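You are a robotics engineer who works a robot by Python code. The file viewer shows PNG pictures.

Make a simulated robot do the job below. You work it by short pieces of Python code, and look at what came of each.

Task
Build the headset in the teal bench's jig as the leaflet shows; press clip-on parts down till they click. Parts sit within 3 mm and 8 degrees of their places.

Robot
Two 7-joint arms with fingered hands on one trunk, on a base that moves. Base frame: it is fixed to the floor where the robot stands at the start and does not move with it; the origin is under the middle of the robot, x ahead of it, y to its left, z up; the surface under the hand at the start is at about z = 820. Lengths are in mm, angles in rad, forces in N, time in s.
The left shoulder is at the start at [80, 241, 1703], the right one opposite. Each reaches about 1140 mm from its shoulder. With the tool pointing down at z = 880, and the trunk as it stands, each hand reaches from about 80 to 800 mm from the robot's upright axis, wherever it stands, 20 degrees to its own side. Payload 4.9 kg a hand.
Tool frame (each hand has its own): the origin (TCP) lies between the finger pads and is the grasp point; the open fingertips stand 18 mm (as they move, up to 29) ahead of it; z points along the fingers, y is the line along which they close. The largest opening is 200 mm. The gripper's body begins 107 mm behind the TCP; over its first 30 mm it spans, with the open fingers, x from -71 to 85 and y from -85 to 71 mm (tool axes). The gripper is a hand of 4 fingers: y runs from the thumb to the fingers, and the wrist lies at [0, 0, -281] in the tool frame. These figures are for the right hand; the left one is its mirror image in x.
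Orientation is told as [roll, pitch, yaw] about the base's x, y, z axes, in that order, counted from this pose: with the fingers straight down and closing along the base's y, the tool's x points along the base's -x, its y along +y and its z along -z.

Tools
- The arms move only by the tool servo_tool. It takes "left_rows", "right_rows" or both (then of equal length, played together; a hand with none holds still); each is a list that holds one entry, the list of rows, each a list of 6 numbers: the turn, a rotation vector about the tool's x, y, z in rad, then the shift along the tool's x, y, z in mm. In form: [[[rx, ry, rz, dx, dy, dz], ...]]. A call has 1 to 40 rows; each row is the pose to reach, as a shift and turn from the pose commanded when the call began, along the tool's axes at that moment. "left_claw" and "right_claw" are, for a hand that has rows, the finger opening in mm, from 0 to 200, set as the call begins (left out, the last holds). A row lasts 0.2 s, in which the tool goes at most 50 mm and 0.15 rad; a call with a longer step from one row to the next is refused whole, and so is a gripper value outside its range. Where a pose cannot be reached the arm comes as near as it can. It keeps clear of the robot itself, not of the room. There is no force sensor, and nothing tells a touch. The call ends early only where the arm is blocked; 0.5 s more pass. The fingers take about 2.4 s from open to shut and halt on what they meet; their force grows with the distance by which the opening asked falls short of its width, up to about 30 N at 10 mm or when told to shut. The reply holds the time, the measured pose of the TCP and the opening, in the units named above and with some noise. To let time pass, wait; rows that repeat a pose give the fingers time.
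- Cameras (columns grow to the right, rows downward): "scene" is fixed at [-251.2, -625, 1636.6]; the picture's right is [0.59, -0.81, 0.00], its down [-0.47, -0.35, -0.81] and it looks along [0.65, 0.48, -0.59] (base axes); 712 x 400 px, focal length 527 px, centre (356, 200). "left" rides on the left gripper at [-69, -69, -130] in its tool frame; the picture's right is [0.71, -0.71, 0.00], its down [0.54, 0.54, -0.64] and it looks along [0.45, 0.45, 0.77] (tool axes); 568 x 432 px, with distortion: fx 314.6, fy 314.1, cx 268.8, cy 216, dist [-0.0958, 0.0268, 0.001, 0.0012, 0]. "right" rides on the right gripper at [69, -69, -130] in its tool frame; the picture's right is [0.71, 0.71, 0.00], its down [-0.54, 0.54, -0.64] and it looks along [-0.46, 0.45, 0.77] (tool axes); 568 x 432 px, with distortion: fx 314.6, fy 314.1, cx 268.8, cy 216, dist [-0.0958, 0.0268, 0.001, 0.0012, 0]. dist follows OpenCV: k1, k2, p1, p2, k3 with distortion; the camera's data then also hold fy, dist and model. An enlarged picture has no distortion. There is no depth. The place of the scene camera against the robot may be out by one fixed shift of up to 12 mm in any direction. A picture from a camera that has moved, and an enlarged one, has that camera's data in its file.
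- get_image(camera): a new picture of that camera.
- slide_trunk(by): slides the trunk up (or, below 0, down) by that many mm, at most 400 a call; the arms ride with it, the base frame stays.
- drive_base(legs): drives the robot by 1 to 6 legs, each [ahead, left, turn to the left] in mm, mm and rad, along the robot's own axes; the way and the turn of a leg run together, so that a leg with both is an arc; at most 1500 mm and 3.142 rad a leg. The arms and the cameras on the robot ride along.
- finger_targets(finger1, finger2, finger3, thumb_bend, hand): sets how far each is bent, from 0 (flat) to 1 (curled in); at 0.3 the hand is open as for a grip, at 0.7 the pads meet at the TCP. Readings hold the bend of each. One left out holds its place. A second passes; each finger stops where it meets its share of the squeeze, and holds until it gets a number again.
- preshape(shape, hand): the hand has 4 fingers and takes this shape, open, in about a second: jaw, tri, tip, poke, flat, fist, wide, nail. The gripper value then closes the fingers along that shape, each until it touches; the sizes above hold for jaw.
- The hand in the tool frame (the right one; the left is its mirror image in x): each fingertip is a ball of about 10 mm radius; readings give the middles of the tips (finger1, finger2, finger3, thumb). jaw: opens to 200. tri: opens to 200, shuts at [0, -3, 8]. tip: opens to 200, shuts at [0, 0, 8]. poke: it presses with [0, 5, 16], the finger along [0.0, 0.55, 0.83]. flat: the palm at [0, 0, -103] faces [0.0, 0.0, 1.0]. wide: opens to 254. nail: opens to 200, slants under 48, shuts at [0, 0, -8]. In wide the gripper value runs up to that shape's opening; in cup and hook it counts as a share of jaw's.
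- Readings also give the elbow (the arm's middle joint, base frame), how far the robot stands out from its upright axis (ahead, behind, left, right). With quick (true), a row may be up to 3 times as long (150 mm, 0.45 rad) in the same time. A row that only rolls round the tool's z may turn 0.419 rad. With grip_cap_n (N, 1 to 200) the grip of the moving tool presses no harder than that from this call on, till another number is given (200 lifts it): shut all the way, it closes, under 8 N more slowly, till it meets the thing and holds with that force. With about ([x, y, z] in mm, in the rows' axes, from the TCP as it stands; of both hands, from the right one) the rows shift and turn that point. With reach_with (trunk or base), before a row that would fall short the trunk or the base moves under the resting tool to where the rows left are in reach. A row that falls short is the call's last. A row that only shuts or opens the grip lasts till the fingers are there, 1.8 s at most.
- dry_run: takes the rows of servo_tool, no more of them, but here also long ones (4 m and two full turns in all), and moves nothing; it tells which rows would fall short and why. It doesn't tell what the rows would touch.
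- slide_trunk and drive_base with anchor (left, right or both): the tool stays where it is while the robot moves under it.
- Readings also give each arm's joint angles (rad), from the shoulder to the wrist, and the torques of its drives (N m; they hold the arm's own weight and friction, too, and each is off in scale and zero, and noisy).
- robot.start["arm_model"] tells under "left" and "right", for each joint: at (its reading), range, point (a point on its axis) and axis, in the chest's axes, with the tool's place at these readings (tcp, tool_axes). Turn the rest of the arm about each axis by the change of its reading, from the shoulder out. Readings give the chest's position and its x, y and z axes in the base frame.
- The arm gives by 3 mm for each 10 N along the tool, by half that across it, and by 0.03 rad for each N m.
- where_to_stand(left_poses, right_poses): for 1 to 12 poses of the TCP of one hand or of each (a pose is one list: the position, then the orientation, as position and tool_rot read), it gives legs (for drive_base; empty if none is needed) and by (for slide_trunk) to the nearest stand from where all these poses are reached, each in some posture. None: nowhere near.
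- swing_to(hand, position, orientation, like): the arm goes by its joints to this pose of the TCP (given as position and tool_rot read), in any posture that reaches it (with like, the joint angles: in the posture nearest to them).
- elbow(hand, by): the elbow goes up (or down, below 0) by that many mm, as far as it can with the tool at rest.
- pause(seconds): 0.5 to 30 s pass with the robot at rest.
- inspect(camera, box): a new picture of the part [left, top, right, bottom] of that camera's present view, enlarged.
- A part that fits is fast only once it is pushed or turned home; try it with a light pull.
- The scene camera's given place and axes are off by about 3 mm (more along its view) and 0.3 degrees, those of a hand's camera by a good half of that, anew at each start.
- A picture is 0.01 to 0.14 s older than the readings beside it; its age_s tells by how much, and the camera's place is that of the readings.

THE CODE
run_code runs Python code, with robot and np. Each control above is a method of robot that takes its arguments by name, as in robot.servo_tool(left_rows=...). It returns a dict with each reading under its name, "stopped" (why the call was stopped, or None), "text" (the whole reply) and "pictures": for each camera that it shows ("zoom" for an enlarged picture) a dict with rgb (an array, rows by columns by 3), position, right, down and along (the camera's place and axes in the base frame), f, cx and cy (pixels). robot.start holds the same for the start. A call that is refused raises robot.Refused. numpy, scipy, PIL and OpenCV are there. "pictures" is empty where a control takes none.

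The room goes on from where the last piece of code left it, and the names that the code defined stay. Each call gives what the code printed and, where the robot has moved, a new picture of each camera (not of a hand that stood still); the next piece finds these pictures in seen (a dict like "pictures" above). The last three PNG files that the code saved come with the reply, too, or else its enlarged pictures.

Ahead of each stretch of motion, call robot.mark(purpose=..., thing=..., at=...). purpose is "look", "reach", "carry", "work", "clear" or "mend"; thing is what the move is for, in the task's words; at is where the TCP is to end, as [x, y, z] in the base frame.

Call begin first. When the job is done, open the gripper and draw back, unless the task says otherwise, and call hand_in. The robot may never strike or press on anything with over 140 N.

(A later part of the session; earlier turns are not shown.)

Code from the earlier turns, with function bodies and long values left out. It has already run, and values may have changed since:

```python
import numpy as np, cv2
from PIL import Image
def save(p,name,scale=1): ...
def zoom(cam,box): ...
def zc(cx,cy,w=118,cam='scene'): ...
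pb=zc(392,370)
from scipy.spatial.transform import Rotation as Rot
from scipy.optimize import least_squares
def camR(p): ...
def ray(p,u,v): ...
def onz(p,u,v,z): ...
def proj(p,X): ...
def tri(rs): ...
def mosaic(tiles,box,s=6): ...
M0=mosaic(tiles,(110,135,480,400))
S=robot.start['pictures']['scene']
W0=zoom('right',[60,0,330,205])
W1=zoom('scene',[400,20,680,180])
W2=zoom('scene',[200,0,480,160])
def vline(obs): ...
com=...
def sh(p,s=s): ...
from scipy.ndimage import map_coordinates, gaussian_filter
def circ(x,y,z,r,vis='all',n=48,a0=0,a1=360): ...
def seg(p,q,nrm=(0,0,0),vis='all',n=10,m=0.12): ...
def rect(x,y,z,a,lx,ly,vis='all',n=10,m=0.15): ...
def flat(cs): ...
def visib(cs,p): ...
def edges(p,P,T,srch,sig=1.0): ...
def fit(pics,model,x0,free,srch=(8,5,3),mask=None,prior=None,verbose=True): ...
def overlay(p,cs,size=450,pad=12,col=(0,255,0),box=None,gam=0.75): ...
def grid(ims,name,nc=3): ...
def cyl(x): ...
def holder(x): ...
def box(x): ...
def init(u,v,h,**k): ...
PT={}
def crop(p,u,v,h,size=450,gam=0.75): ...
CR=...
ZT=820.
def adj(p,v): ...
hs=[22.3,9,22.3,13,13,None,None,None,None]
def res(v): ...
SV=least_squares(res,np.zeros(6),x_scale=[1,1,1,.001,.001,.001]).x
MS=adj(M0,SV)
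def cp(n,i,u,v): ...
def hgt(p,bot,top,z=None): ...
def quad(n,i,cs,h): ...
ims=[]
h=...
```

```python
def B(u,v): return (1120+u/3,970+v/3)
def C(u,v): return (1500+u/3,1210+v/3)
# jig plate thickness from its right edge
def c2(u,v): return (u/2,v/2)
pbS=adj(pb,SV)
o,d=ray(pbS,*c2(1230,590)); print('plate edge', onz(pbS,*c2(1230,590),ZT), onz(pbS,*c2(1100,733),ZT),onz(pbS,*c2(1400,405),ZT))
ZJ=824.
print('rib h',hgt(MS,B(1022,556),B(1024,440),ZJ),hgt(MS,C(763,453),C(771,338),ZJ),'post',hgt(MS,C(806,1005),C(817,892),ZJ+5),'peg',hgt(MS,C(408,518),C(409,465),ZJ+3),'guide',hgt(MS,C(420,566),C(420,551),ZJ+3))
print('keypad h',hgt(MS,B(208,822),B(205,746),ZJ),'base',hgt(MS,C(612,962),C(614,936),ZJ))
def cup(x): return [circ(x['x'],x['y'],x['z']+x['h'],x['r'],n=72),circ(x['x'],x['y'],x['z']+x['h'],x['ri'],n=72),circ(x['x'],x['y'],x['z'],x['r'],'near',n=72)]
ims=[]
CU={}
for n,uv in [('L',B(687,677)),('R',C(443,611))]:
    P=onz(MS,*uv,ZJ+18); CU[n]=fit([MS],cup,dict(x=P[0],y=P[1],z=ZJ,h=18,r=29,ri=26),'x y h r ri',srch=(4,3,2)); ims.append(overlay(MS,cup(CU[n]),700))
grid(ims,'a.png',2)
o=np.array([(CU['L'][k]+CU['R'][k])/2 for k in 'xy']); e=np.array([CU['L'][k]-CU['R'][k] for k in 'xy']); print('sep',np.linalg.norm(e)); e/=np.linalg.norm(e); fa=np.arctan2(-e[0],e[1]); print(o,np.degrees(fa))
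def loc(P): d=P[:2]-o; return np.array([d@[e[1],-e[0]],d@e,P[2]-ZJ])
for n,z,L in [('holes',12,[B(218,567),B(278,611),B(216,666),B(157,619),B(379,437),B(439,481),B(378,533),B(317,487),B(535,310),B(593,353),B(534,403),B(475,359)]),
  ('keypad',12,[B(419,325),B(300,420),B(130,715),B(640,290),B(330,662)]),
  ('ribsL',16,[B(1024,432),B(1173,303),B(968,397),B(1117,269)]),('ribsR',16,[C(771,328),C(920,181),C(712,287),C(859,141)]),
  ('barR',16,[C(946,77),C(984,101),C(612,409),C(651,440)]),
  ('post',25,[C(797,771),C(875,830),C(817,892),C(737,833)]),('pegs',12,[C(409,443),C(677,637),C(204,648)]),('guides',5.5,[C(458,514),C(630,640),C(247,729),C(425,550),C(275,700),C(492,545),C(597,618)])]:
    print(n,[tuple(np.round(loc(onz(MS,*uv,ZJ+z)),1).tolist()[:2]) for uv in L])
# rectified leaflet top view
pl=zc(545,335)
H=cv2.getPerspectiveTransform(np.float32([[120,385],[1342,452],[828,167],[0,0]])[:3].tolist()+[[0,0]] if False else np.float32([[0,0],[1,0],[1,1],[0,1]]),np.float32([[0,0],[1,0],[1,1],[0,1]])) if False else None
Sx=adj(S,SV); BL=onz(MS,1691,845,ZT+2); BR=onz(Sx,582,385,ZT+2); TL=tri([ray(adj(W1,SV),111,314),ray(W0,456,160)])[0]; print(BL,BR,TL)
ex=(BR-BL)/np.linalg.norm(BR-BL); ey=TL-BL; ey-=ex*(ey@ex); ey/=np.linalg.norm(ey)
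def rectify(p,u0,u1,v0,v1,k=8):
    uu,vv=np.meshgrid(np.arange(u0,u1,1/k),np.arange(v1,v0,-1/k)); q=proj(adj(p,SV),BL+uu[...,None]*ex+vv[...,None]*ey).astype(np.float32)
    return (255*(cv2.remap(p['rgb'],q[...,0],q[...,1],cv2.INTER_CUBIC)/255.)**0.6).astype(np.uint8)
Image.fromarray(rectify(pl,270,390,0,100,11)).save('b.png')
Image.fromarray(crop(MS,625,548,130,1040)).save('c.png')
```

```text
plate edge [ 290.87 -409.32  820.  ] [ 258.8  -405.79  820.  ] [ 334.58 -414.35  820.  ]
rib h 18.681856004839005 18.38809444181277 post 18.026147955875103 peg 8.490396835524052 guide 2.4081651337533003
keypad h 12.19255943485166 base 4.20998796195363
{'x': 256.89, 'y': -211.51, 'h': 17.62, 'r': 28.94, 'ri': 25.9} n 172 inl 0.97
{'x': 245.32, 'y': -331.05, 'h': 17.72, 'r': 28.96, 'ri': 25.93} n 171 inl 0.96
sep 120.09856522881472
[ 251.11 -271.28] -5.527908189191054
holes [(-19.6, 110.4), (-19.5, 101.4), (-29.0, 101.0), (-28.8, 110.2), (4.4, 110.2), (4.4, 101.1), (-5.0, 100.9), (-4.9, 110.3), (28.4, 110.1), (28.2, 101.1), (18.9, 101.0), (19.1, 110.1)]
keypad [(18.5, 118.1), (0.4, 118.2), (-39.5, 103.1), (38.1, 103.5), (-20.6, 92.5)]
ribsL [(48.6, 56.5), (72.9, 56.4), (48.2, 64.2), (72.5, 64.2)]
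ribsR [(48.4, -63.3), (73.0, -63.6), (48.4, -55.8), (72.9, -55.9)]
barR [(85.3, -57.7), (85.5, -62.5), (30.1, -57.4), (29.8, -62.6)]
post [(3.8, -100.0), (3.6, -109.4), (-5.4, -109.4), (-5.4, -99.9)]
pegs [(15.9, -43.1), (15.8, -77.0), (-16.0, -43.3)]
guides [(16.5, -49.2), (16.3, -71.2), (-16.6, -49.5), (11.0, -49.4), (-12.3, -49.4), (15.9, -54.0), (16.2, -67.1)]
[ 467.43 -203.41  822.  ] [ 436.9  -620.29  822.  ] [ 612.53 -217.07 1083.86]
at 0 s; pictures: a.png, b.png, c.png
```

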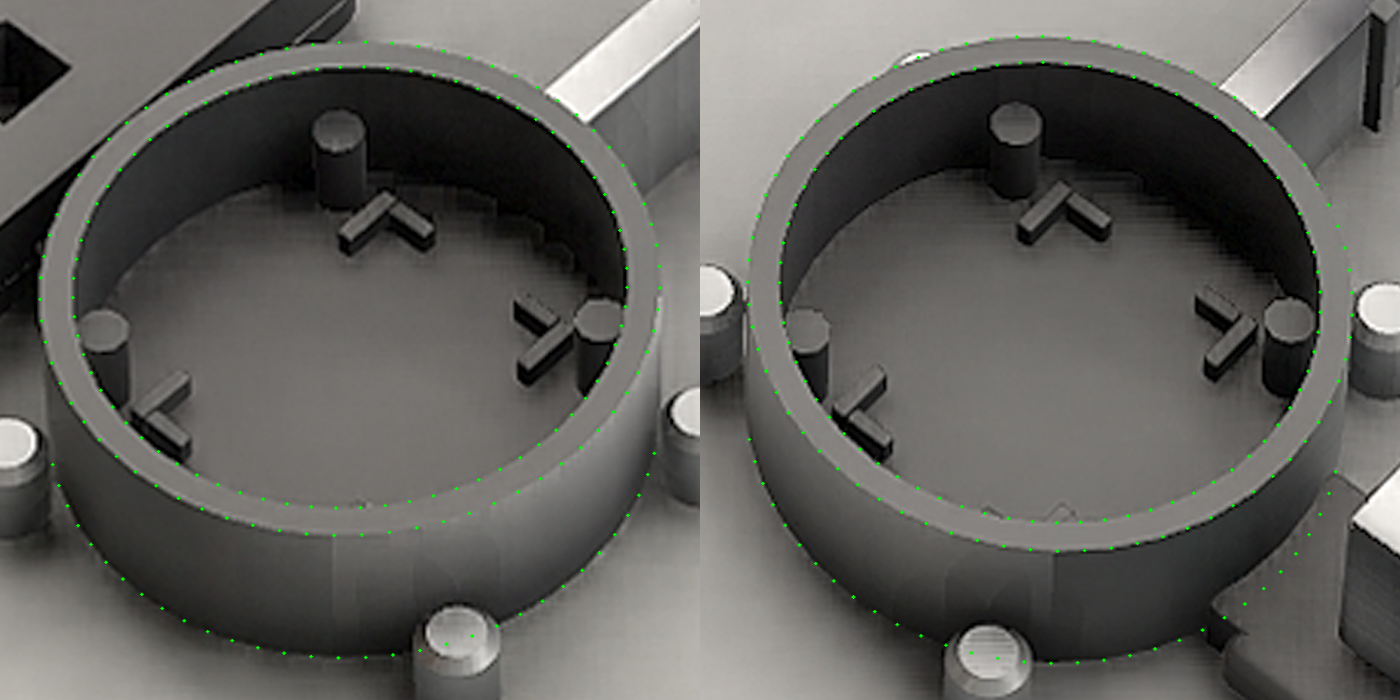

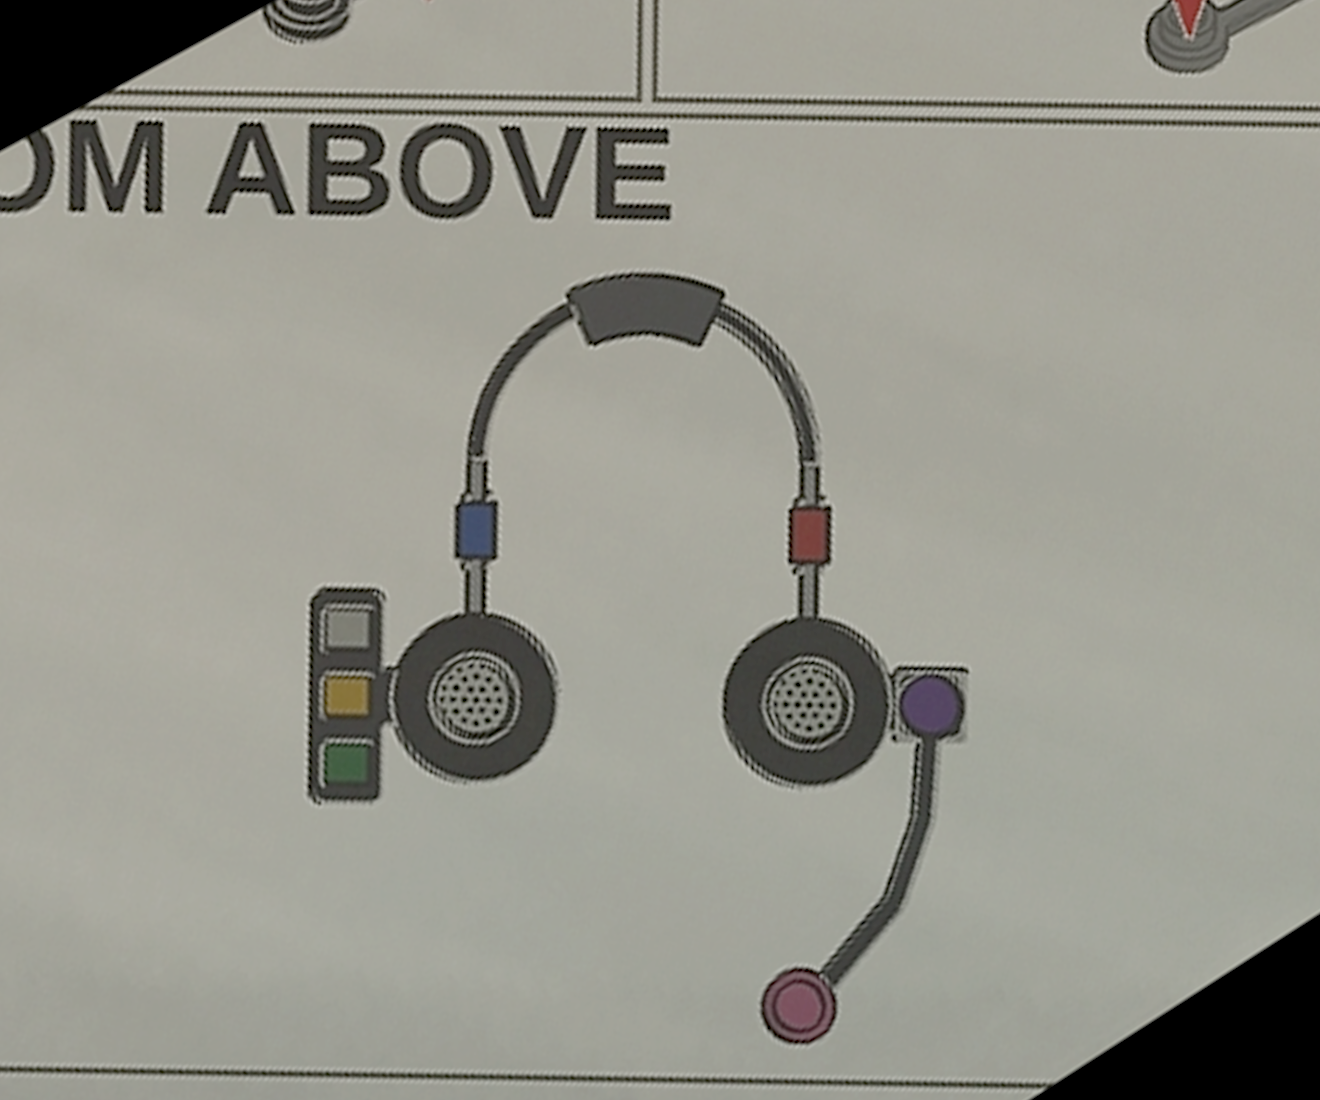

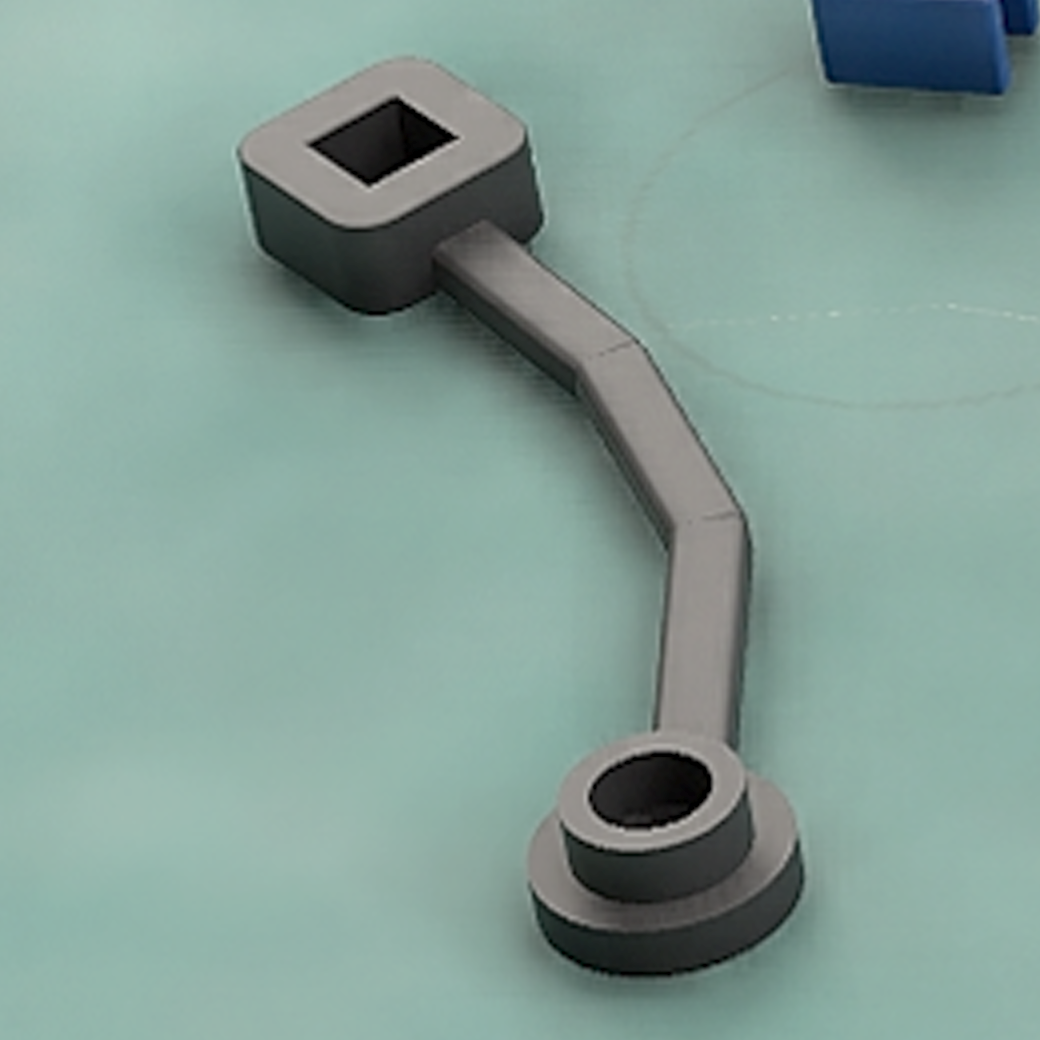

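```python
FR=dict(x=o[0],y=o[1],z=ZJ,a=fa)
def F(u,v,w=0,fr=None):
    fr=fr or FR; c,s_=np.cos(fr['a']),np.sin(fr['a']); return np.array([fr['x']+c*u-s_*v,fr['y']+s_*u+c*v,fr['z']+w])
RD=np.diag([-1.,1,-1])
def Rof(rpy): return Rot.from_euler('xyz',rpy).as_matrix()@RD
def rpyof(R): return Rot.from_matrix(R@RD).as_euler('xyz')
far=[[696,-2,828],[714,186,840],[663,-128,845],[698,298,845],[718,75,840],[183,-25,828],[216,315,840],[220,128,845],list(F(0,-60,20)),list(F(144,0,20)),list(F(0,-105,20)),list(F(-108,-57,20))]
r=robot.where_to_stand(left_poses=[[float(a) for a in p]+[0,0,0] for p in far]); print(r['text'])
r=robot.where_to_stand(right_poses=[[float(a) for a in p]+[0,0,0] for p in far]); print(r['text'])
AM=robot.start['arm_model']
def fk(hand,q,cz):
    m=AM[hand]; Rm=np.eye(3); t=np.zeros(3); pts=[]
    for i in range(7):
        ax=np.array(m['axis'][i]);ax/=np.linalg.norm(ax); p=np.array(m['point'][i]); pts.append(Rm@p+t)
        Ri=Rot.from_rotvec(ax*(q[i]-m['at'][i])).as_matrix(); t=Rm@(p-Ri@p)+t; Rm=Rm@Ri
    Cx=np.array(robot.start['chest axes']).T; c0=np.array([6.9,1.4,cz])
    return Cx@(Rm@np.array(m['tcp'])+t)+c0, Cx@Rm@np.array(m['tool_axes']).T, [Cx@p+c0 for p in pts]
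def ik(hand,P,R,cz,q0):
    lim=np.array(AM[hand]['range']); q0=np.array(q0)
    def f(q):
        p,Rq,_=fk(hand,q,cz); return np.r_[p-P,300*Rot.from_matrix(Rq@R.T).as_rotvec(),2*(q-q0)[:5]]
    o=least_squares(f,np.clip(q0,lim[:,0]+.01,lim[:,1]-.01),bounds=(lim[:,0],lim[:,1])); return o.x,np.linalg.norm(o.fun[:6])
q0=robot.start['left_joint angles']
for p in far:
    q,e_=ik('left',np.array(p),Rof([0,0,0]),1583,q0); print(np.round(p),q,round(e_,1),fk('left',q,1583)[2][3].round())
```

```text
legs: [[0.0, -150.0, 0.0], [0.0, 0.0, -0.524]]
by: -200.0
legs: [[75.0, 75.0, 0.0], [0.0, 0.0, 0.262]]
by: -200.0
[696  -2 828] [-0.34  0.53 -0.08  0.87  0.04 -1.4   1.97] 0.0 [ 327.  151. 1219.]
[714 186 840] [-0.08  0.44 -0.01  1.04  0.   -1.49  1.66] 0.0 [ 308.  222. 1197.]
[ 663 -128  845] [-0.52  0.62 -0.1   0.77  0.06 -1.39  2.16] 0.0 [ 331.   92. 1242.]
[698 298 845] [ 0.06  0.4   0.06  1.13 -0.02 -1.52  1.46] 0.0 [ 290.  255. 1187.]
[718  75 840] [-0.23  0.51 -0.05  0.93  0.03 -1.44  1.84] 0.0 [ 328.  181. 1214.]
[183 -25 828] [-0.39 -0.47 -0.49  1.94 -0.21 -1.53  2.41] 0.0 [ -84.  287. 1167.]
[216 315 840] [ 0.26 -0.69  0.09  2.14  0.06 -1.45  1.24] 0.0 [-165.  180. 1212.]
[220 128 845] [-0.13 -0.66 -0.23  2.13 -0.14 -1.47  1.9 ] 0.0 [-164.  264. 1206.]
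[ 245. -331.  844.] [-0.94  0.36 -0.52  1.22  0.18 -1.54  2.99] 0.0 [ 177.   75. 1178.]
[ 394. -285.  844.] [-0.78  0.4  -0.4   1.16  0.15 -1.52  2.71] 0.0 [ 217.   85. 1185.]
[ 241. -376.  844.] [-1.07  0.47 -0.41  1.05  0.18 -1.48  3.  ] 0.0 [ 177.   27. 1201.]
[ 138. -318.  844.] [-1.6   0.25  0.17  1.34 -0.04 -1.59  3.  ] 0.1 [  83.   92. 1160.]
at 0 s; pictures: scene
```

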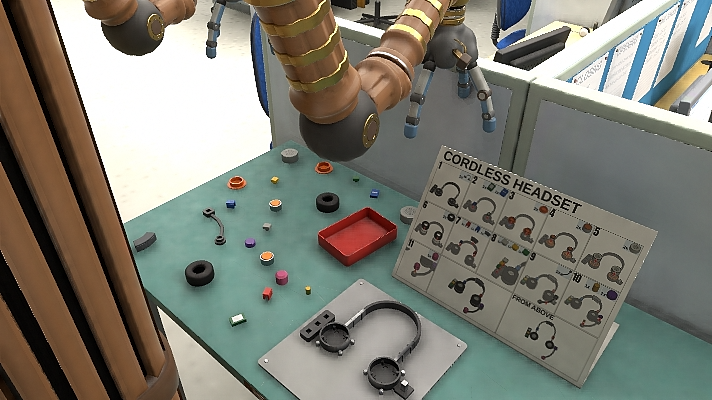

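```python
for p in far:
    a=robot.where_to_stand(left_poses=[[float(a) for a in p]+[0,0,-1.67]]); b=robot.where_to_stand(right_poses=[[float(a) for a in p]+[0,0,1.47]])
    print(np.round(p),'L',a['legs'],a['by'],'   R',b['legs'],b['by'])
```

```text
[696  -2 828] L [] -400.0    R [] -400.0
[714 186 840] L [[75.0, 0.0, 0.0]] -200.0    R [[75.0, 75.0, 0.0]] -400.0
[ 663 -128  845] L [[75.0, -75.0, 0.0]] -200.0    R [] -300.0
[698 298 845] L [] -300.0    R [[75.0, 75.0, 0.0], [0.0, 0.0, 0.262]] -400.0
[718  75 840] L [] -400.0    R [[75.0, 75.0, 0.0]] -300.0
[183 -25 828] L [] 0.0    R [] 0.0
[216 315 840] L [] 0.0    R [[0.0, 75.0, 0.0]] -100.0
[220 128 845] L [] 0.0    R [] -100.0
[ 245. -331.  844.] L [[75.0, -75.0, 0.0]] -100.0    R [] 0.0
[ 394. -285.  844.] L [[0.0, -150.0, 0.0]] -100.0    R [] 0.0
[ 241. -376.  844.] L [[75.0, -150.0, 0.0]] -100.0    R [] 0.0
[ 138. -318.  844.] L [[0.0, -75.0, 0.0]] -100.0    R [] 0.0
at 0 s; pictures: scene
```

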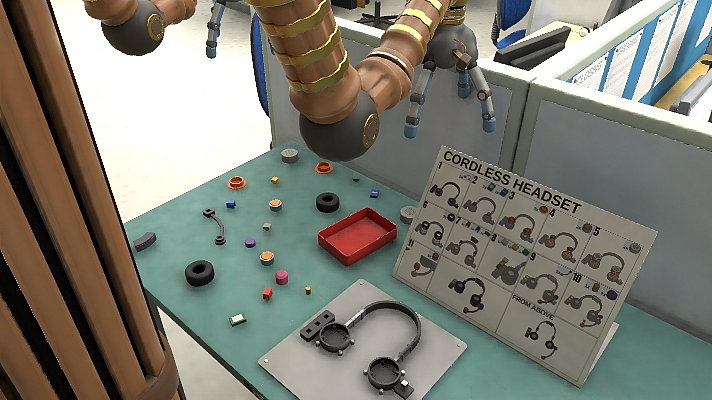

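```python
CMD={h:[np.array(robot.start[h+'_position'],float),np.zeros(3)] for h in('left','right')}
def torows(hand,poses):
    P0,r0=CMD[hand]; R0_=Rof(r0)
    return [[float(v) for v in np.r_[Rot.from_matrix(R0_.T@Rof(r)).as_rotvec(),R0_.T@(np.array(P)-P0)]] for P,r in poses]
def dry(hand,wps,n=1):
    poses=[];P0,r0=CMD[hand]
    for P,r in wps:
        P=np.array(P,float);r=np.array(r,float)
        for t in np.linspace(0,1,n+1)[1:]: poses.append((P0+(P-P0)*t,r0+(r-r0)*t))
        P0,r0=P,r
    return robot.dry_run(**{hand+'_rows':[torows(hand,poses)]})['text']
for p in [far[0],far[1],far[8],far[9],far[11]]:
    print(np.round(p),'L',dry('left',[([450,200,950],[0,0,-0.8]),(p,[0,0,-1.67])],2))
for p in [far[0],far[1],far[3],far[5],far[6],far[8]]:
    print(np.round(p),'R',dry('right',[([450,-100,1100],[0,0,0.8]),(p,[0,0,1.47])],2))
```

```text
[696  -2 828] L left hand would fall short: row 4 (row 4: the arm is stretched; short by 26.0 mm and 0.07 rad; the last pose is in reach with the trunk moved by -150.0 mm; with reach_with the robot looks for a place from which the rows are in reach)
left fingertips at the last pose, as now bent (base frame): [[684.0, -113.0, 822.0], [804.0, -14.0, 822.0], [706.0, 106.0, 822.0], [585.0, 8.0, 822.0]]
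[714 186 840] L every row is in reach
left fingertips at the last pose, as now bent (base frame): [[702.0, 75.0, 834.0], [823.0, 174.0, 834.0], [724.0, 294.0, 834.0], [604.0, 196.0, 834.0]]
[ 245. -331.  844.] L every row is in reach
left fingertips at the last pose, as now bent (base frame): [[233.0, -441.0, 838.0], [353.0, -343.0, 838.0], [255.0, -222.0, 838.0], [134.0, -321.0, 838.0]]
[ 394. -285.  844.] L every row is in reach
left fingertips at the last pose, as now bent (base frame): [[382.0, -395.0, 838.0], [502.0, -297.0, 838.0], [404.0, -177.0, 838.0], [283.0, -275.0, 838.0]]
[ 138. -318.  844.] L every row is in reach
left fingertips at the last pose, as now bent (base frame): [[126.0, -428.0, 838.0], [246.0, -329.0, 838.0], [148.0, -209.0, 838.0], [27.0, -307.0, 838.0]]
[696  -2 828] R right hand would fall short: row 4 (row 4: the arm is stretched; short by 22.0 mm and 0.035 rad; the last pose is in reach with the trunk moved by -150.0 mm; with reach_with the robot looks for a place from which the rows are in reach)
right fingertips at the last pose, as now bent (base frame): [[683.0, -110.0, 821.0], [586.0, 9.0, 821.0], [705.0, 107.0, 821.0], [804.0, -13.0, 821.0]]
[714 186 840] R right hand would fall short: row 4 (row 4: the arm is stretched; short by 95.0 mm and 0.14 rad; the last pose is in reach with the trunk moved by -200.0 mm; with reach_with the robot looks for a place from which the rows are in reach)
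right fingertips at the last pose, as now bent (base frame): [[701.0, 78.0, 833.0], [604.0, 197.0, 833.0], [723.0, 295.0, 833.0], [822.0, 175.0, 833.0]]
[698 298 845] R right hand would fall short: row 4 (row 4: the arm is stretched; short by 141.0 mm and 0.192 rad; the last pose is in reach with the trunk moved by -300.0 mm; with reach_with the robot looks for a place from which the rows are in reach)
right fingertips at the last pose, as now bent (base frame): [[685.0, 190.0, 838.0], [588.0, 309.0, 838.0], [707.0, 407.0, 838.0], [806.0, 287.0, 838.0]]
[183 -25 828] R every row is in reach
right fingertips at the last pose, as now bent (base frame): [[170.0, -133.0, 821.0], [73.0, -14.0, 821.0], [192.0, 84.0, 821.0], [291.0, -36.0, 821.0]]
[216 315 840] R every row is in reach
right fingertips at the last pose, as now bent (base frame): [[203.0, 207.0, 833.0], [106.0, 326.0, 833.0], [225.0, 424.0, 833.0], [324.0, 304.0, 833.0]]
[ 245. -331.  844.] R every row is in reach
right fingertips at the last pose, as now bent (base frame): [[233.0, -439.0, 837.0], [135.0, -320.0, 837.0], [255.0, -222.0, 837.0], [353.0, -342.0, 837.0]]
at 0 s; pictures: scene
```

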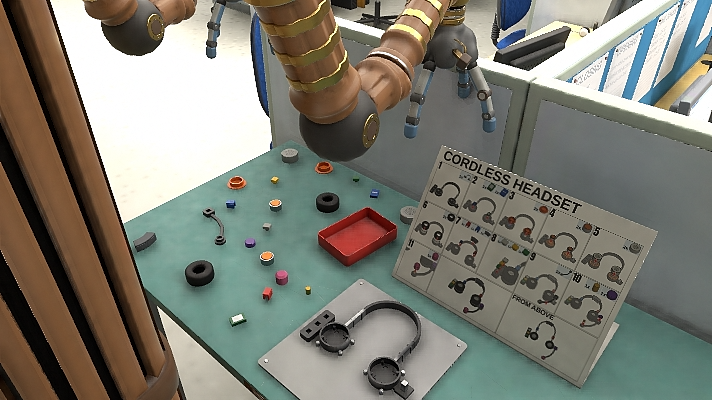

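```python
LAST=dict(robot.start); LOG=[]
def plan(hand,wps,vmax=45,wmax=0.14,rnd=40,vend=None,n=None):
    pts=[np.r_[CMD[hand][0],CMD[hand][1]]]+[np.r_[np.array(P,float),np.array(r,float)] for P,r in wps]
    d=[pts[0]]
    for i in range(1,len(pts)):
        if i<len(pts)-1:
            la=max(np.linalg.norm((pts[i]-pts[i-1])[:3]),1e-6); lb=max(np.linalg.norm((pts[i+1]-pts[i])[:3]),1e-6)
            A=pts[i]+(pts[i-1]-pts[i])*min(0.5,rnd/la); Bq=pts[i]+(pts[i+1]-pts[i])*min(0.5,rnd/lb)
            d+=[d[-1]+(A-d[-1])*t for t in np.linspace(0,1,40)[1:]]
            d+=[(1-t)**2*A+2*t*(1-t)*pts[i]+t*t*Bq for t in np.linspace(0,1,30)[1:]]
        else: d+=[d[-1]+(pts[i]-d[-1])*t for t in np.linspace(0,1,40)[1:]]
    d=np.array(d); dd=np.diff(d,axis=0)
    c=np.r_[0,np.cumsum(np.maximum(np.linalg.norm(dd[:,:3],axis=1)/vmax,np.linalg.norm(dd[:,3:],axis=1)/wmax)+1e-9)]
    Tt=c[-1]
    for N in range(n or 1,200):
        w=np.minimum(1,np.minimum((np.arange(N)+1)*0.4,(N-np.arange(N))*0.3))
        if w.sum()>=Tt: break
    tt=np.cumsum(w)/w.sum()*Tt
    Q=np.stack([np.interp(tt,c,d[:,k]) for k in range(6)],1)
    return [(q[:3],q[3:]) for q in Q]
def show(r,h='left'):
    P=np.array(r[h+'_position']); rr=Rot.from_matrix(Rof(r[h+'_tool_rot'])@Rof(CMD[h][1]).T).as_rotvec()
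    print(h,'t',r.get('t'),'pos',P,'-cmd',P-CMD[h][0],'rot err mrad',rr*1000,'w',r[h+'_width'],'stopped',r['stopped'])
def run(L=None,R=None,quiet=False,**kw):
    global LAST
    n=max(len(L or []),len(R or []))
    for i0 in range(0,n,40):
        a=dict(kw) if i0==0 else {}
        for h,ps in(('left',L),('right',R)):
            if ps: ps=(ps+[ps[-1]]*n)[:n][i0:i0+40]; a[h+'_rows']=[torows(h,ps)]
        r=robot.servo_tool(**a)
        for h,ps in(('left',L),('right',R)):
            if ps: ps=(ps+[ps[-1]]*n)[:n][i0:i0+40]; CMD[h]=[np.array(ps[-1][0]),np.array(ps[-1][1])]
        LAST=r; LOG.append({k:v for k,v in r.items() if k!='pictures'})
        if r['stopped'] or 'short' in r['text']: print('!!!',r['text']); break
    if not quiet:
        for h,ps in(('left',L),('right',R)):
            if ps: show(r,h)
    return r
def chk(L=None,R=None):
    a={h+'_rows':[torows(h,ps[::max(1,len(ps)//39+1)]+[ps[-1]])] for h,ps in(('left',L),('right',R)) if ps}
    if L and R:
        n=max(len(a['left_rows'][0]),len(a['right_rows'][0]))
        for k in a: a[k][0]=(a[k][0]+[a[k][0][-1]]*n)[:n]
    return robot.dry_run(**a)['text']
az=np.radians(100); Rr=Rot.from_rotvec(np.radians(15)*np.array([np.sin(az),-np.cos(az),0])).as_matrix()@Rof([0,0,np.radians(55)])
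Pr=np.array([320,-720,1050])-Rr@np.array([69,-69,-130]); print(Pr,rpyof(Rr),Rr[:,2])
DZ=170
yb=PT['board']['a']-np.pi
pR=plan('right',[([470,-330,1170],[0.05,0.05,0.4]),(Pr+[0,0,DZ],rpyof(Rr))],rnd=100)
pL=plan('left',[([420,230,1150],[0,0,-1.6]),([200,-10,930+DZ],[0,0,yb])],rnd=100)
print(len(pR),len(pL)); print(chk(pL,pR))
```

```text
[ 297.79 -594.04  949.69] [ 0.19 -0.18  0.94] [-0.04  0.25 -0.97]
15 28
left hand would fall short: row 24, 25, 26, 27, 28, 29 (row 24: joint 3, 7 at its end (1 is at the shoulder); short by 12.0 mm and 2.95 rad; another posture of the arm reaches the last pose; with reach_with the robot looks for a place from which the rows are in reach)
left fingertips at the last pose, as now bent (base frame): [[100.0, 37.0, 1094.0], [152.0, -110.0, 1094.0], [298.0, -58.0, 1094.0], [246.0, 89.0, 1094.0]]
right fingertips at the last pose, as now bent (base frame): [[233.0, -678.0, 1093.0], [207.0, -532.0, 1133.0], [359.0, -505.0, 1133.0], [385.0, -652.0, 1093.0]]
at 0 s; pictures: scene
```

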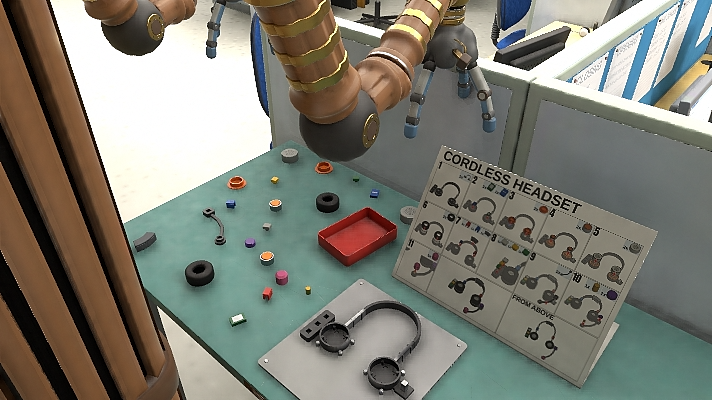

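```python
def torows(hand,poses):
    P0,r0=CMD[hand]; R0_=Rof(r0); out=[]; prev=np.zeros(3)
    for P,r in poses:
        v=Rot.from_matrix(R0_.T@Rof(r)).as_rotvec(); t=np.linalg.norm(v)
        if t>1e-6:
            v2=v*(t-2*np.pi)/t
            if np.linalg.norm(v2-prev)<np.linalg.norm(v-prev): v=v2
        prev=v; out.append([float(a) for a in np.r_[v,R0_.T@(np.array(P)-P0)]])
    return out
print(chk(pL,pR))
```

```text
every row is in reach
left fingertips at the last pose, as now bent (base frame): [[100.0, 37.0, 1094.0], [152.0, -110.0, 1094.0], [298.0, -58.0, 1094.0], [246.0, 89.0, 1094.0]]
right fingertips at the last pose, as now bent (base frame): [[233.0, -678.0, 1093.0], [207.0, -532.0, 1133.0], [359.0, -505.0, 1133.0], [385.0, -652.0, 1093.0]]
at 0 s; pictures: scene
```

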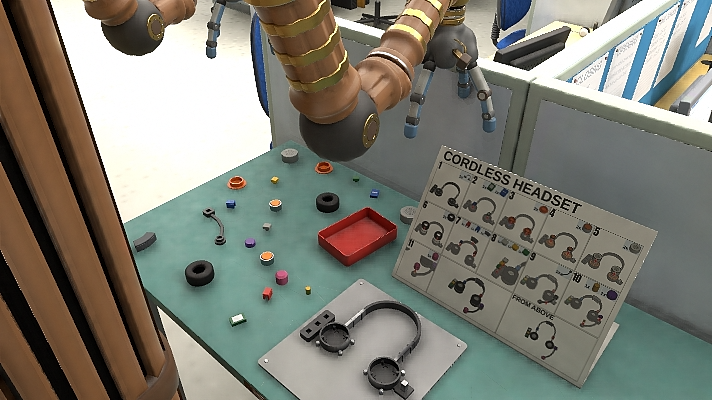

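```python
robot.mark(purpose='reach',thing='green board (step 2)',at=[183.5,-25.0,830.0])
r=run(pL,pR,right_claw=150)
print(r['text'])
```

```text
left t 11.7 pos [ 199.   -11.1 1101.5] -cmd [-1.  -1.1  1.5] rot err mrad [1.28 2.71 2.7 ] w 199.7 stopped None
right t 11.7 pos [ 297.3 -592.4 1119.2] -cmd [-0.49  1.64 -0.49] rot err mrad [-0.99  0.42 -1.65] w 147.9 stopped None
t: 11.7
left_position: [199.0, -11.1, 1101.5]
left_tool_rot: [0.0, -0.003, 2.701]
left_width: 199.7
left_shape: jaw
left_bend: [0.3, 0.3, 0.3, 0.3]
left_fingertips: [[-110.6, 0.1, 7.7], [0.5, 109.7, 7.7], [109.7, 0.3, 7.1], [0.5, -110.0, 8.3]]
left_joint angles: [0.36, 0.974, -2.314, 2.318, 0.656, -1.541, 0.199]
left_joint torques: [-1.5, 13.04, 5.52, 6.69, -0.08, -0.14, 0.08]
left_elbow: [420.8, 338.0, 1428.0]
right_position: [297.3, -592.4, 1119.2]
right_tool_rot: [0.187, -0.183, 0.941]
right_width: 147.9
right_shape: jaw
right_bend: [0.4, 0.4, 0.4, 0.41]
right_fingertips: [[84.7, 0.1, 7.5], [1.3, 84.6, 7.8], [-85.0, -0.2, 7.9], [0.6, -85.4, 8.3]]
right_joint angles: [1.862, 1.515, -2.281, 1.897, 1.56, -0.955, -2.553]
right_joint torques: [-0.32, 25.9, 9.18, 1.56, 0.67, -0.33, -0.29]
right_elbow: [-17.4, -676.7, 1649.3]
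left joints allow a turn about the tool's z of: [3.84, -3.491]
right joints allow a turn about the tool's z of: [5.585, -0.349]
trunk travel left (down, up): [-721.0, 119.0]
robot x, y, heading: [-1.7, -3.1, 0.0]
stands out: [518.0, 300.0, 422.0, 764.0]
chest position: [4.1, -4.1, 1702.5]
chest axes: [[1.0, 0.0, -0.002], [0.0, 1.0, 0.0023], [0.002, -0.0023, 1.0]]
at 12 s; pictures: scene, right, left
```

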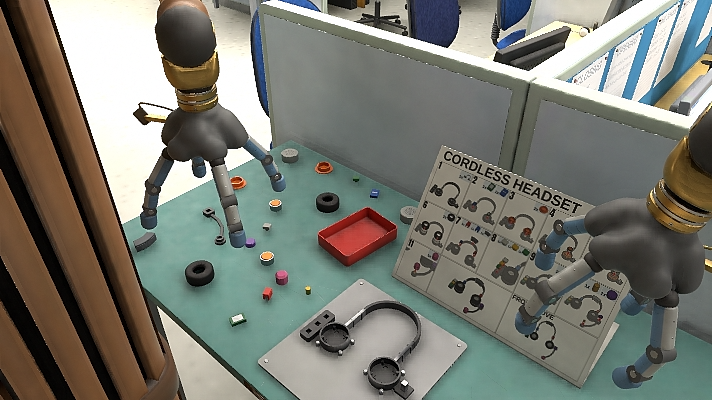

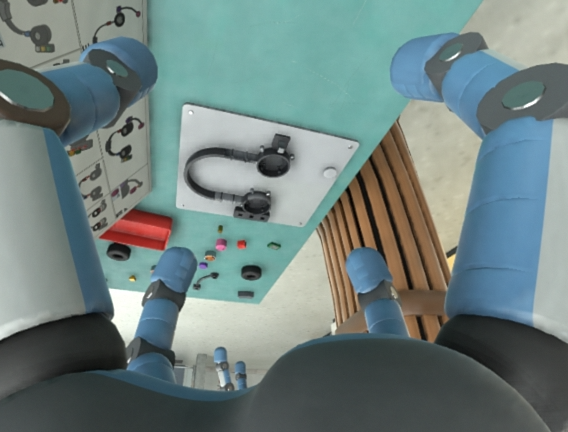

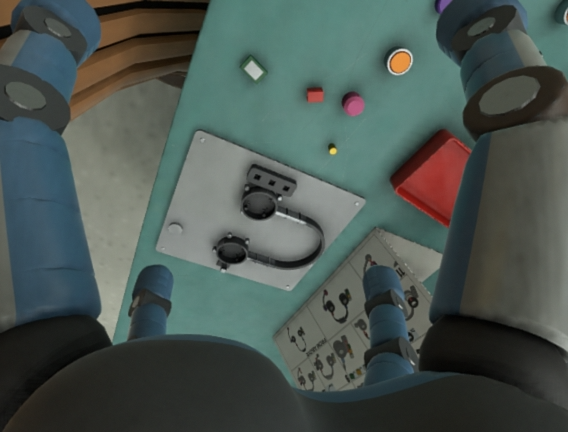

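```python
def tag(p,hand,r=None):
    r=r or LAST; p['hand']=hand; p['tcp']=np.array(r[hand+'_position']); p['rpy']=np.array(r[hand+'_tool_rot']); return p
def zt(hand,cx,cy,w): return tag(zc(cx,cy,w,hand),hand)
A_L=[zt('left',275,220,170),zt('left',320,100,190),zt('left',255,225,100)]
A_R=[zt('right',245,180,150),zt('right',215,262,150),zt('right',300,170,150)]
Image.fromarray(np.vstack([np.hstack([p['rgb'] for p in A_L]),np.hstack([p['rgb'] for p in A_R])])).save('a.png')
r=robot.preshape(shape='nail',hand='left'); LAST=r
print(r['text'])
save(zc(205,165,230),'b.png',2)
```

```text
t: 12.6
left_position: [199.3, -11.2, 1100.8]
left_tool_rot: [-0.002, -0.003, 2.701]
left_width: 199.7
left_shape: nail
left_bend: [0.0, 0.3, 0.0, 0.3]
left_fingertips: [[-142.8, -0.5, -9.3], [0.5, 109.7, 7.7], [143.1, 0.4, -10.1], [0.5, -110.0, 8.3]]
left_joint angles: [0.36, 0.974, -2.314, 2.316, 0.654, -1.541, 0.199]
left_joint torques: [-1.51, 13.05, 5.15, 6.59, -0.22, -0.09, 0.08]
left_elbow: [421.1, 336.4, 1426.5]
right_position: [297.5, -592.2, 1119.2]
right_tool_rot: [0.187, -0.185, 0.941]
right_width: 147.9
right_shape: jaw
right_bend: [0.4, 0.4, 0.4, 0.41]
right_fingertips: [[84.7, 0.1, 7.5], [1.3, 84.6, 7.8], [-85.0, -0.2, 7.9], [0.6, -85.4, 8.3]]
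right_joint angles: [1.862, 1.515, -2.281, 1.897, 1.56, -0.955, -2.553]
right_joint torques: [-0.62, 27.01, 8.97, 0.7, 0.62, -0.44, -0.35]
right_elbow: [-17.4, -676.7, 1649.3]
trunk travel left (down, up): [-721.0, 119.0]
robot x, y, heading: [-1.7, -3.1, 0.0]
stands out: [518.0, 300.0, 422.0, 764.0]
chest position: [4.3, -4.3, 1702.5]
chest axes: [[1.0, 0.0, -0.0021], [0.0, 1.0, 0.0024], [0.0021, -0.0024, 1.0]]
at 13 s; pictures: scene, a.png, b.png
```

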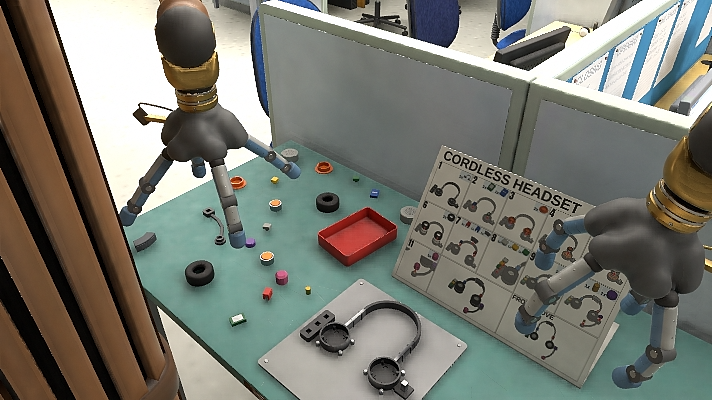

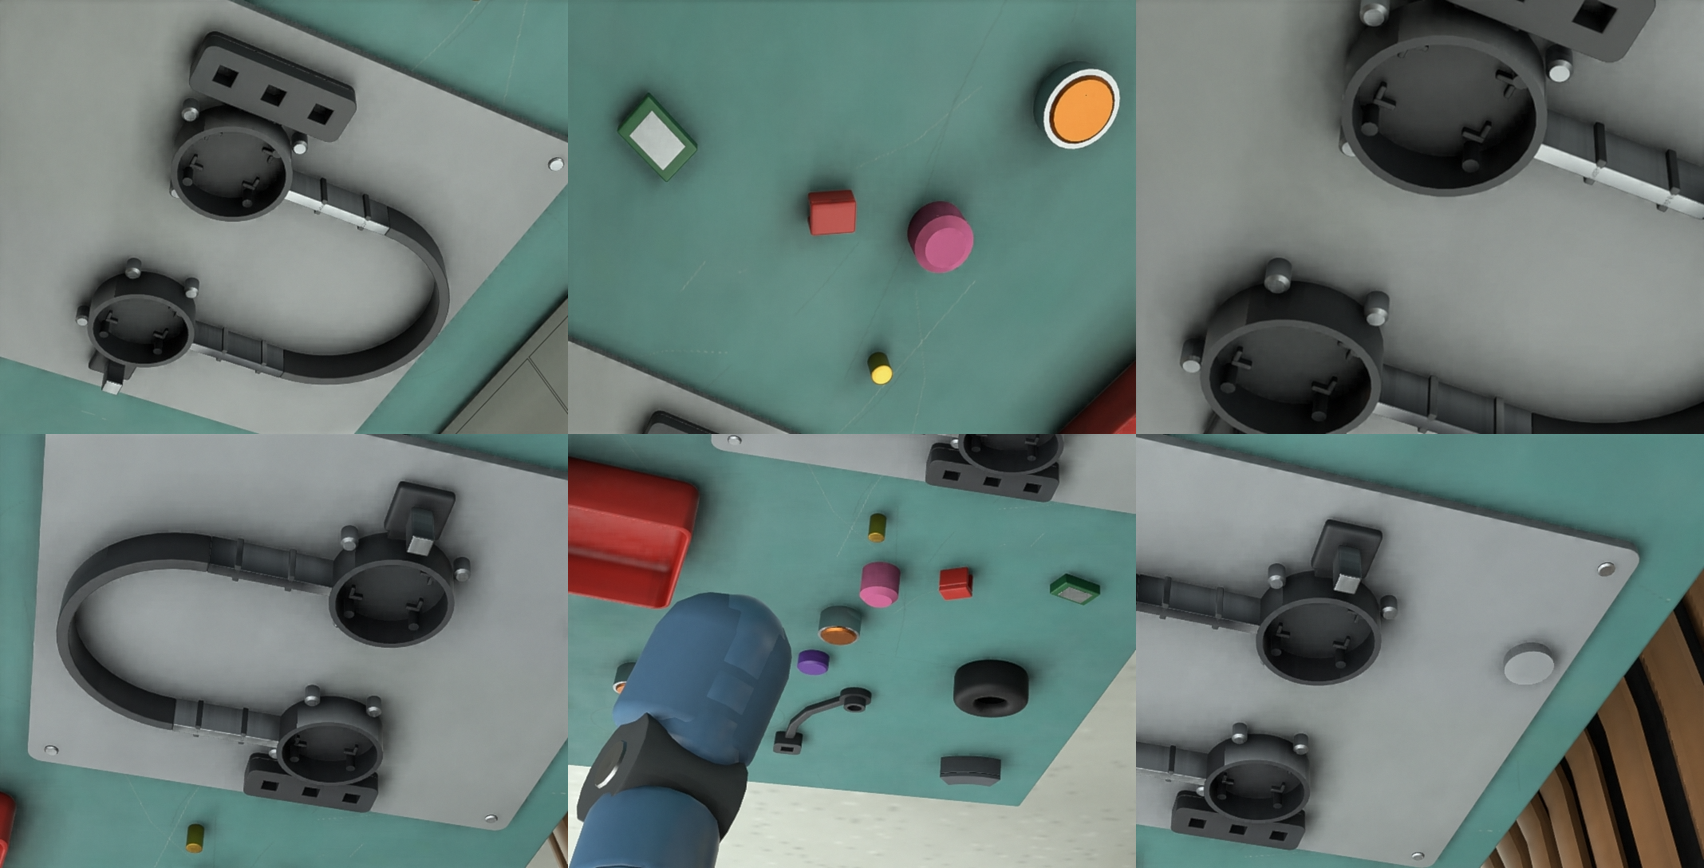

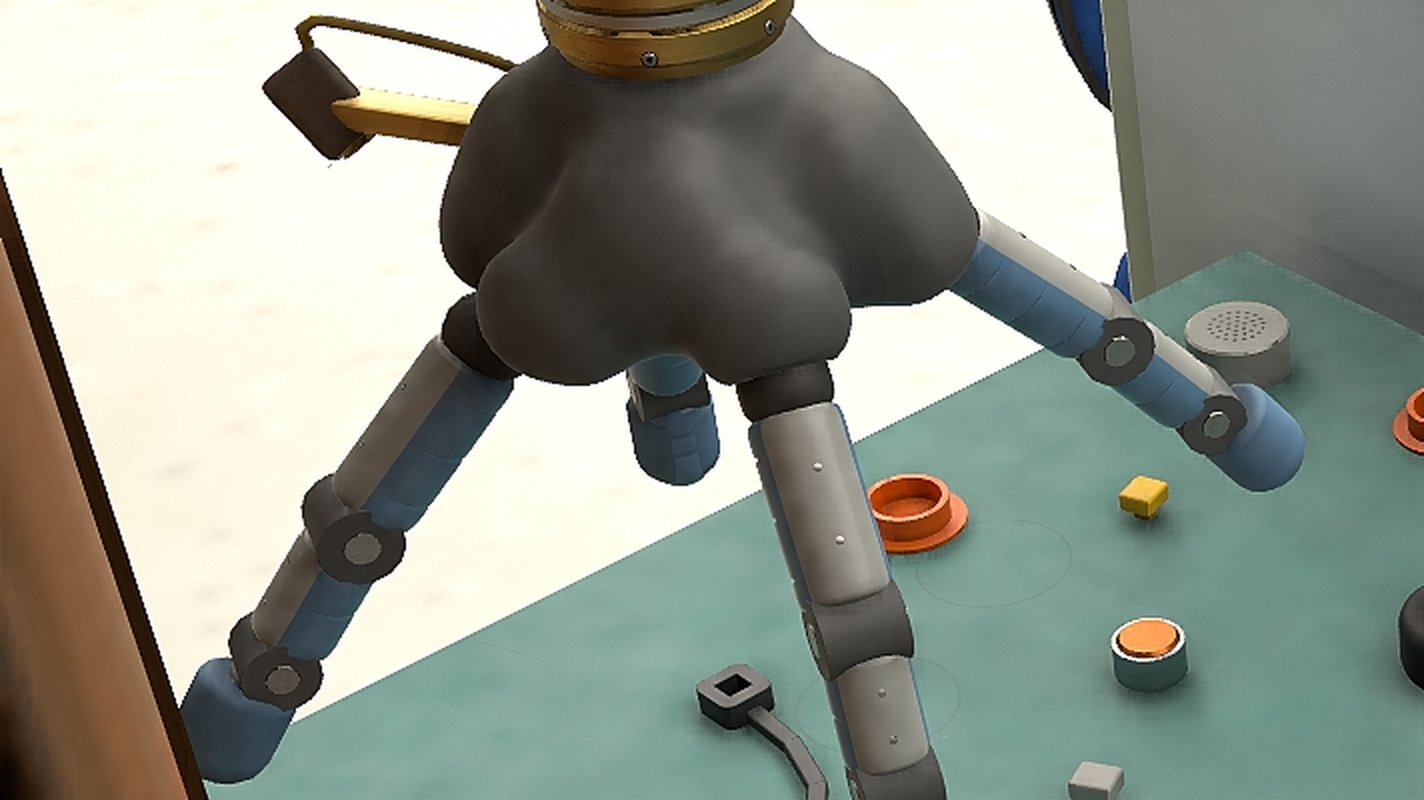

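```python
def framem(x,parts='LRKPB'):
    f=lambda u,v,w:F(u,v,w,x); out=[]
    if 'L' in parts: c=f(0,60,17.7); out+=[circ(*c,29,n=60),circ(*c,26,n=60)]
    if 'R' in parts: c=f(0,-60,17.7); out+=[circ(*c,29,n=60),circ(*c,26,n=60)]
    if 'K' in parts:
        for u in(-24,0,24): out+=rect(*f(u+x.get('ku',0),x.get('kv',105.7),x.get('kh',12)),x['a'],x.get('ks',9.2),x.get('ks',9.2),n=4,m=0.2)
    if 'P' in parts: out+=rect(*f(0,x.get('pv',-105),x.get('ph',22)),x['a'],x.get('ps',9.2),x.get('ps',9.2),n=4,m=0.2)
    if 'B' in parts:
        c=f(x.get('bu',84),0,x.get('bh',18)); a=np.degrees(x['a']); out+=[circ(*c,60+x.get('bw',6)/2,n=40,a0=a-85,a1=a+85),circ(*c,60-x.get('bw',6)/2,n=40,a0=a-85,a1=a+85)]
    return out
x0=dict(FR,ku=0,kv=105.7,kh=12,ks=9.2,pv=-105,ph=22,ps=9.2,bu=84,bh=18,bw=6)
FS=fit([MS],framem,x0,'x y a ku kv ks pv ph ps bu bw',srch=(5,3,2))
ims=[overlay(MS,framem(FS),800)]
for p in (A_L[0],A_R[0]):
    x=fit([p],framem,FS,'x y z a',srch=(10,6,4,3,2)); ims.append(overlay(p,framem(x),800))
grid(ims,'a.png',3)
pr=seen['right'] if 'right' in seen else None
print(seen.keys())
# column silhouettes
Sx=adj(S,SV)
for u,v in[(40,0),(105,170),(160,330),(179,385)]:
    o_,d=ray(Sx,u,v); n=np.array([-d[1],d[0]]);n/=np.linalg.norm(n); print('scene line: n',n,'offset',n@o_[:2])
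pr=robot.get_image(camera='right')['pictures']['right']
for u,v in[(398,118),(440,205),(318,228),(335,300)]:
    o_,d=ray(pr,u,v); n=np.array([-d[1],d[0]]);n/=np.linalg.norm(n); print('right line: n',n,'offset',n@o_[:2])
```

```text
{'x': 251.09, 'y': -271.3, 'a': np.float64(-5.52), 'ku': -0.29, 'kv': 105.71, 'ks': 9.22, 'pv': -104.18, 'ph': 21.41, 'ps': 11.06, 'bu': 83.75, 'bw': 6.54} n 359 inl 0.91
{'x': 248.58, 'y': -273.32, 'z': 823.29, 'a': np.float64(-5.72)} n 362 inl 0.83
{'x': 248.38, 'y': -271.87, 'z': 822.18, 'a': np.float64(-5.83)} n 345 inl 0.90
dict_keys(['scene', 'right', 'left'])
scene line: n [-0.91  0.4 ] offset -26.689821627136794
scene line: n [-0.91  0.41] offset -34.667708916662406
scene line: n [-0.91  0.42] offset -37.45897482221342
scene line: n [-0.91  0.42] offset -38.9608953058218
right line: n [-0.73 -0.69] offset 260.4677542285368
right line: n [-0.71 -0.7 ] offset 279.554581802354
right line: n [-0.94 -0.35] offset -47.7610768146895
right line: n [-0.93 -0.38] offset -24.06192342161912
at 13 s; pictures: none, as the robot has not moved
```

```python
r=robot.slide_trunk(by=-DZ); LAST=r
for h in CMD: CMD[h][0]=CMD[h][0]-[0,0,DZ]
show(r,'left'); show(r,'right'); print(r['chest position'])
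B_L=[zt('left',255,275,200),zt('left',330,150,260)]
B_R=[zt('right',245,235,190)]
r=run(plan('left',[([184,-25,872],[0,0,yb+0.1])]),left_claw=30)
print(r['text'])
save(zc(238,290,150),'a.png',2)
save(zt('left',269,200,220),'b.png',2)
```

```text
left t 15.3 pos [199.3 -10.4 932.4] -cmd [-0.7 -0.4  2.4] rot err mrad [3.09 1.86 2.7 ] w 199.5 stopped None
right t 15.3 pos [ 295.4 -592.5  950.2] -cmd [-2.39  1.54  0.51] rot err mrad [ 0.62 -0.76 -1.65] w 147.9 stopped None
[2.7, -3.6, 1533.3]
left t 16.5 pos [182.9 -24.6 874. ] -cmd [-1.1  0.4  2. ] rot err mrad [-0.34 -0.94 -2.3 ] w 145.3 stopped None
t: 16.5
left_position: [182.9, -24.6, 874.0]
left_tool_rot: [0.0, 0.001, 2.796]
left_width: 145.3
left_shape: nail
left_bend: [0.0, 0.43, 0.0, 0.39]
left_fingertips: [[-145.9, 0.2, -13.6], [0.3, 75.7, 8.3], [146.6, 0.6, -13.4], [0.3, -83.9, 9.0]]
left_joint angles: [0.349, 0.88, -2.368, 2.18, 0.565, -1.482, 0.264]
left_joint torques: [-0.91, 11.95, 4.7, 6.99, -0.28, 0.02, 0.07]
left_elbow: [399.2, 323.3, 1227.2]
right_position: [295.6, -592.5, 949.9]
right_tool_rot: [0.187, -0.185, 0.941]
right_width: 147.9
right_shape: jaw
right_bend: [0.4, 0.4, 0.4, 0.41]
right_fingertips: [[84.7, 0.1, 7.5], [1.3, 84.6, 7.8], [-85.0, -0.2, 7.9], [0.6, -85.4, 8.3]]
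right_joint angles: [1.862, 1.511, -2.281, 1.894, 1.557, -0.955, -2.553]
right_joint torques: [-0.51, 25.86, 8.57, 1.27, 0.66, -0.41, -0.35]
right_elbow: [-17.4, -679.5, 1483.1]
left joints allow a turn about the tool's z of: [3.84, -3.142]
trunk travel left (down, up): [-551.0, 289.0]
robot x, y, heading: [-1.7, -3.1, 0.0]
stands out: [491.0, 300.0, 408.0, 764.0]
chest position: [2.7, -3.8, 1533.3]
chest axes: [[1.0, 0.0, -0.0019], [0.0, 1.0, 0.0024], [0.0019, -0.0024, 1.0]]
at 17 s; pictures: scene, right, left, a.png, b.png
```

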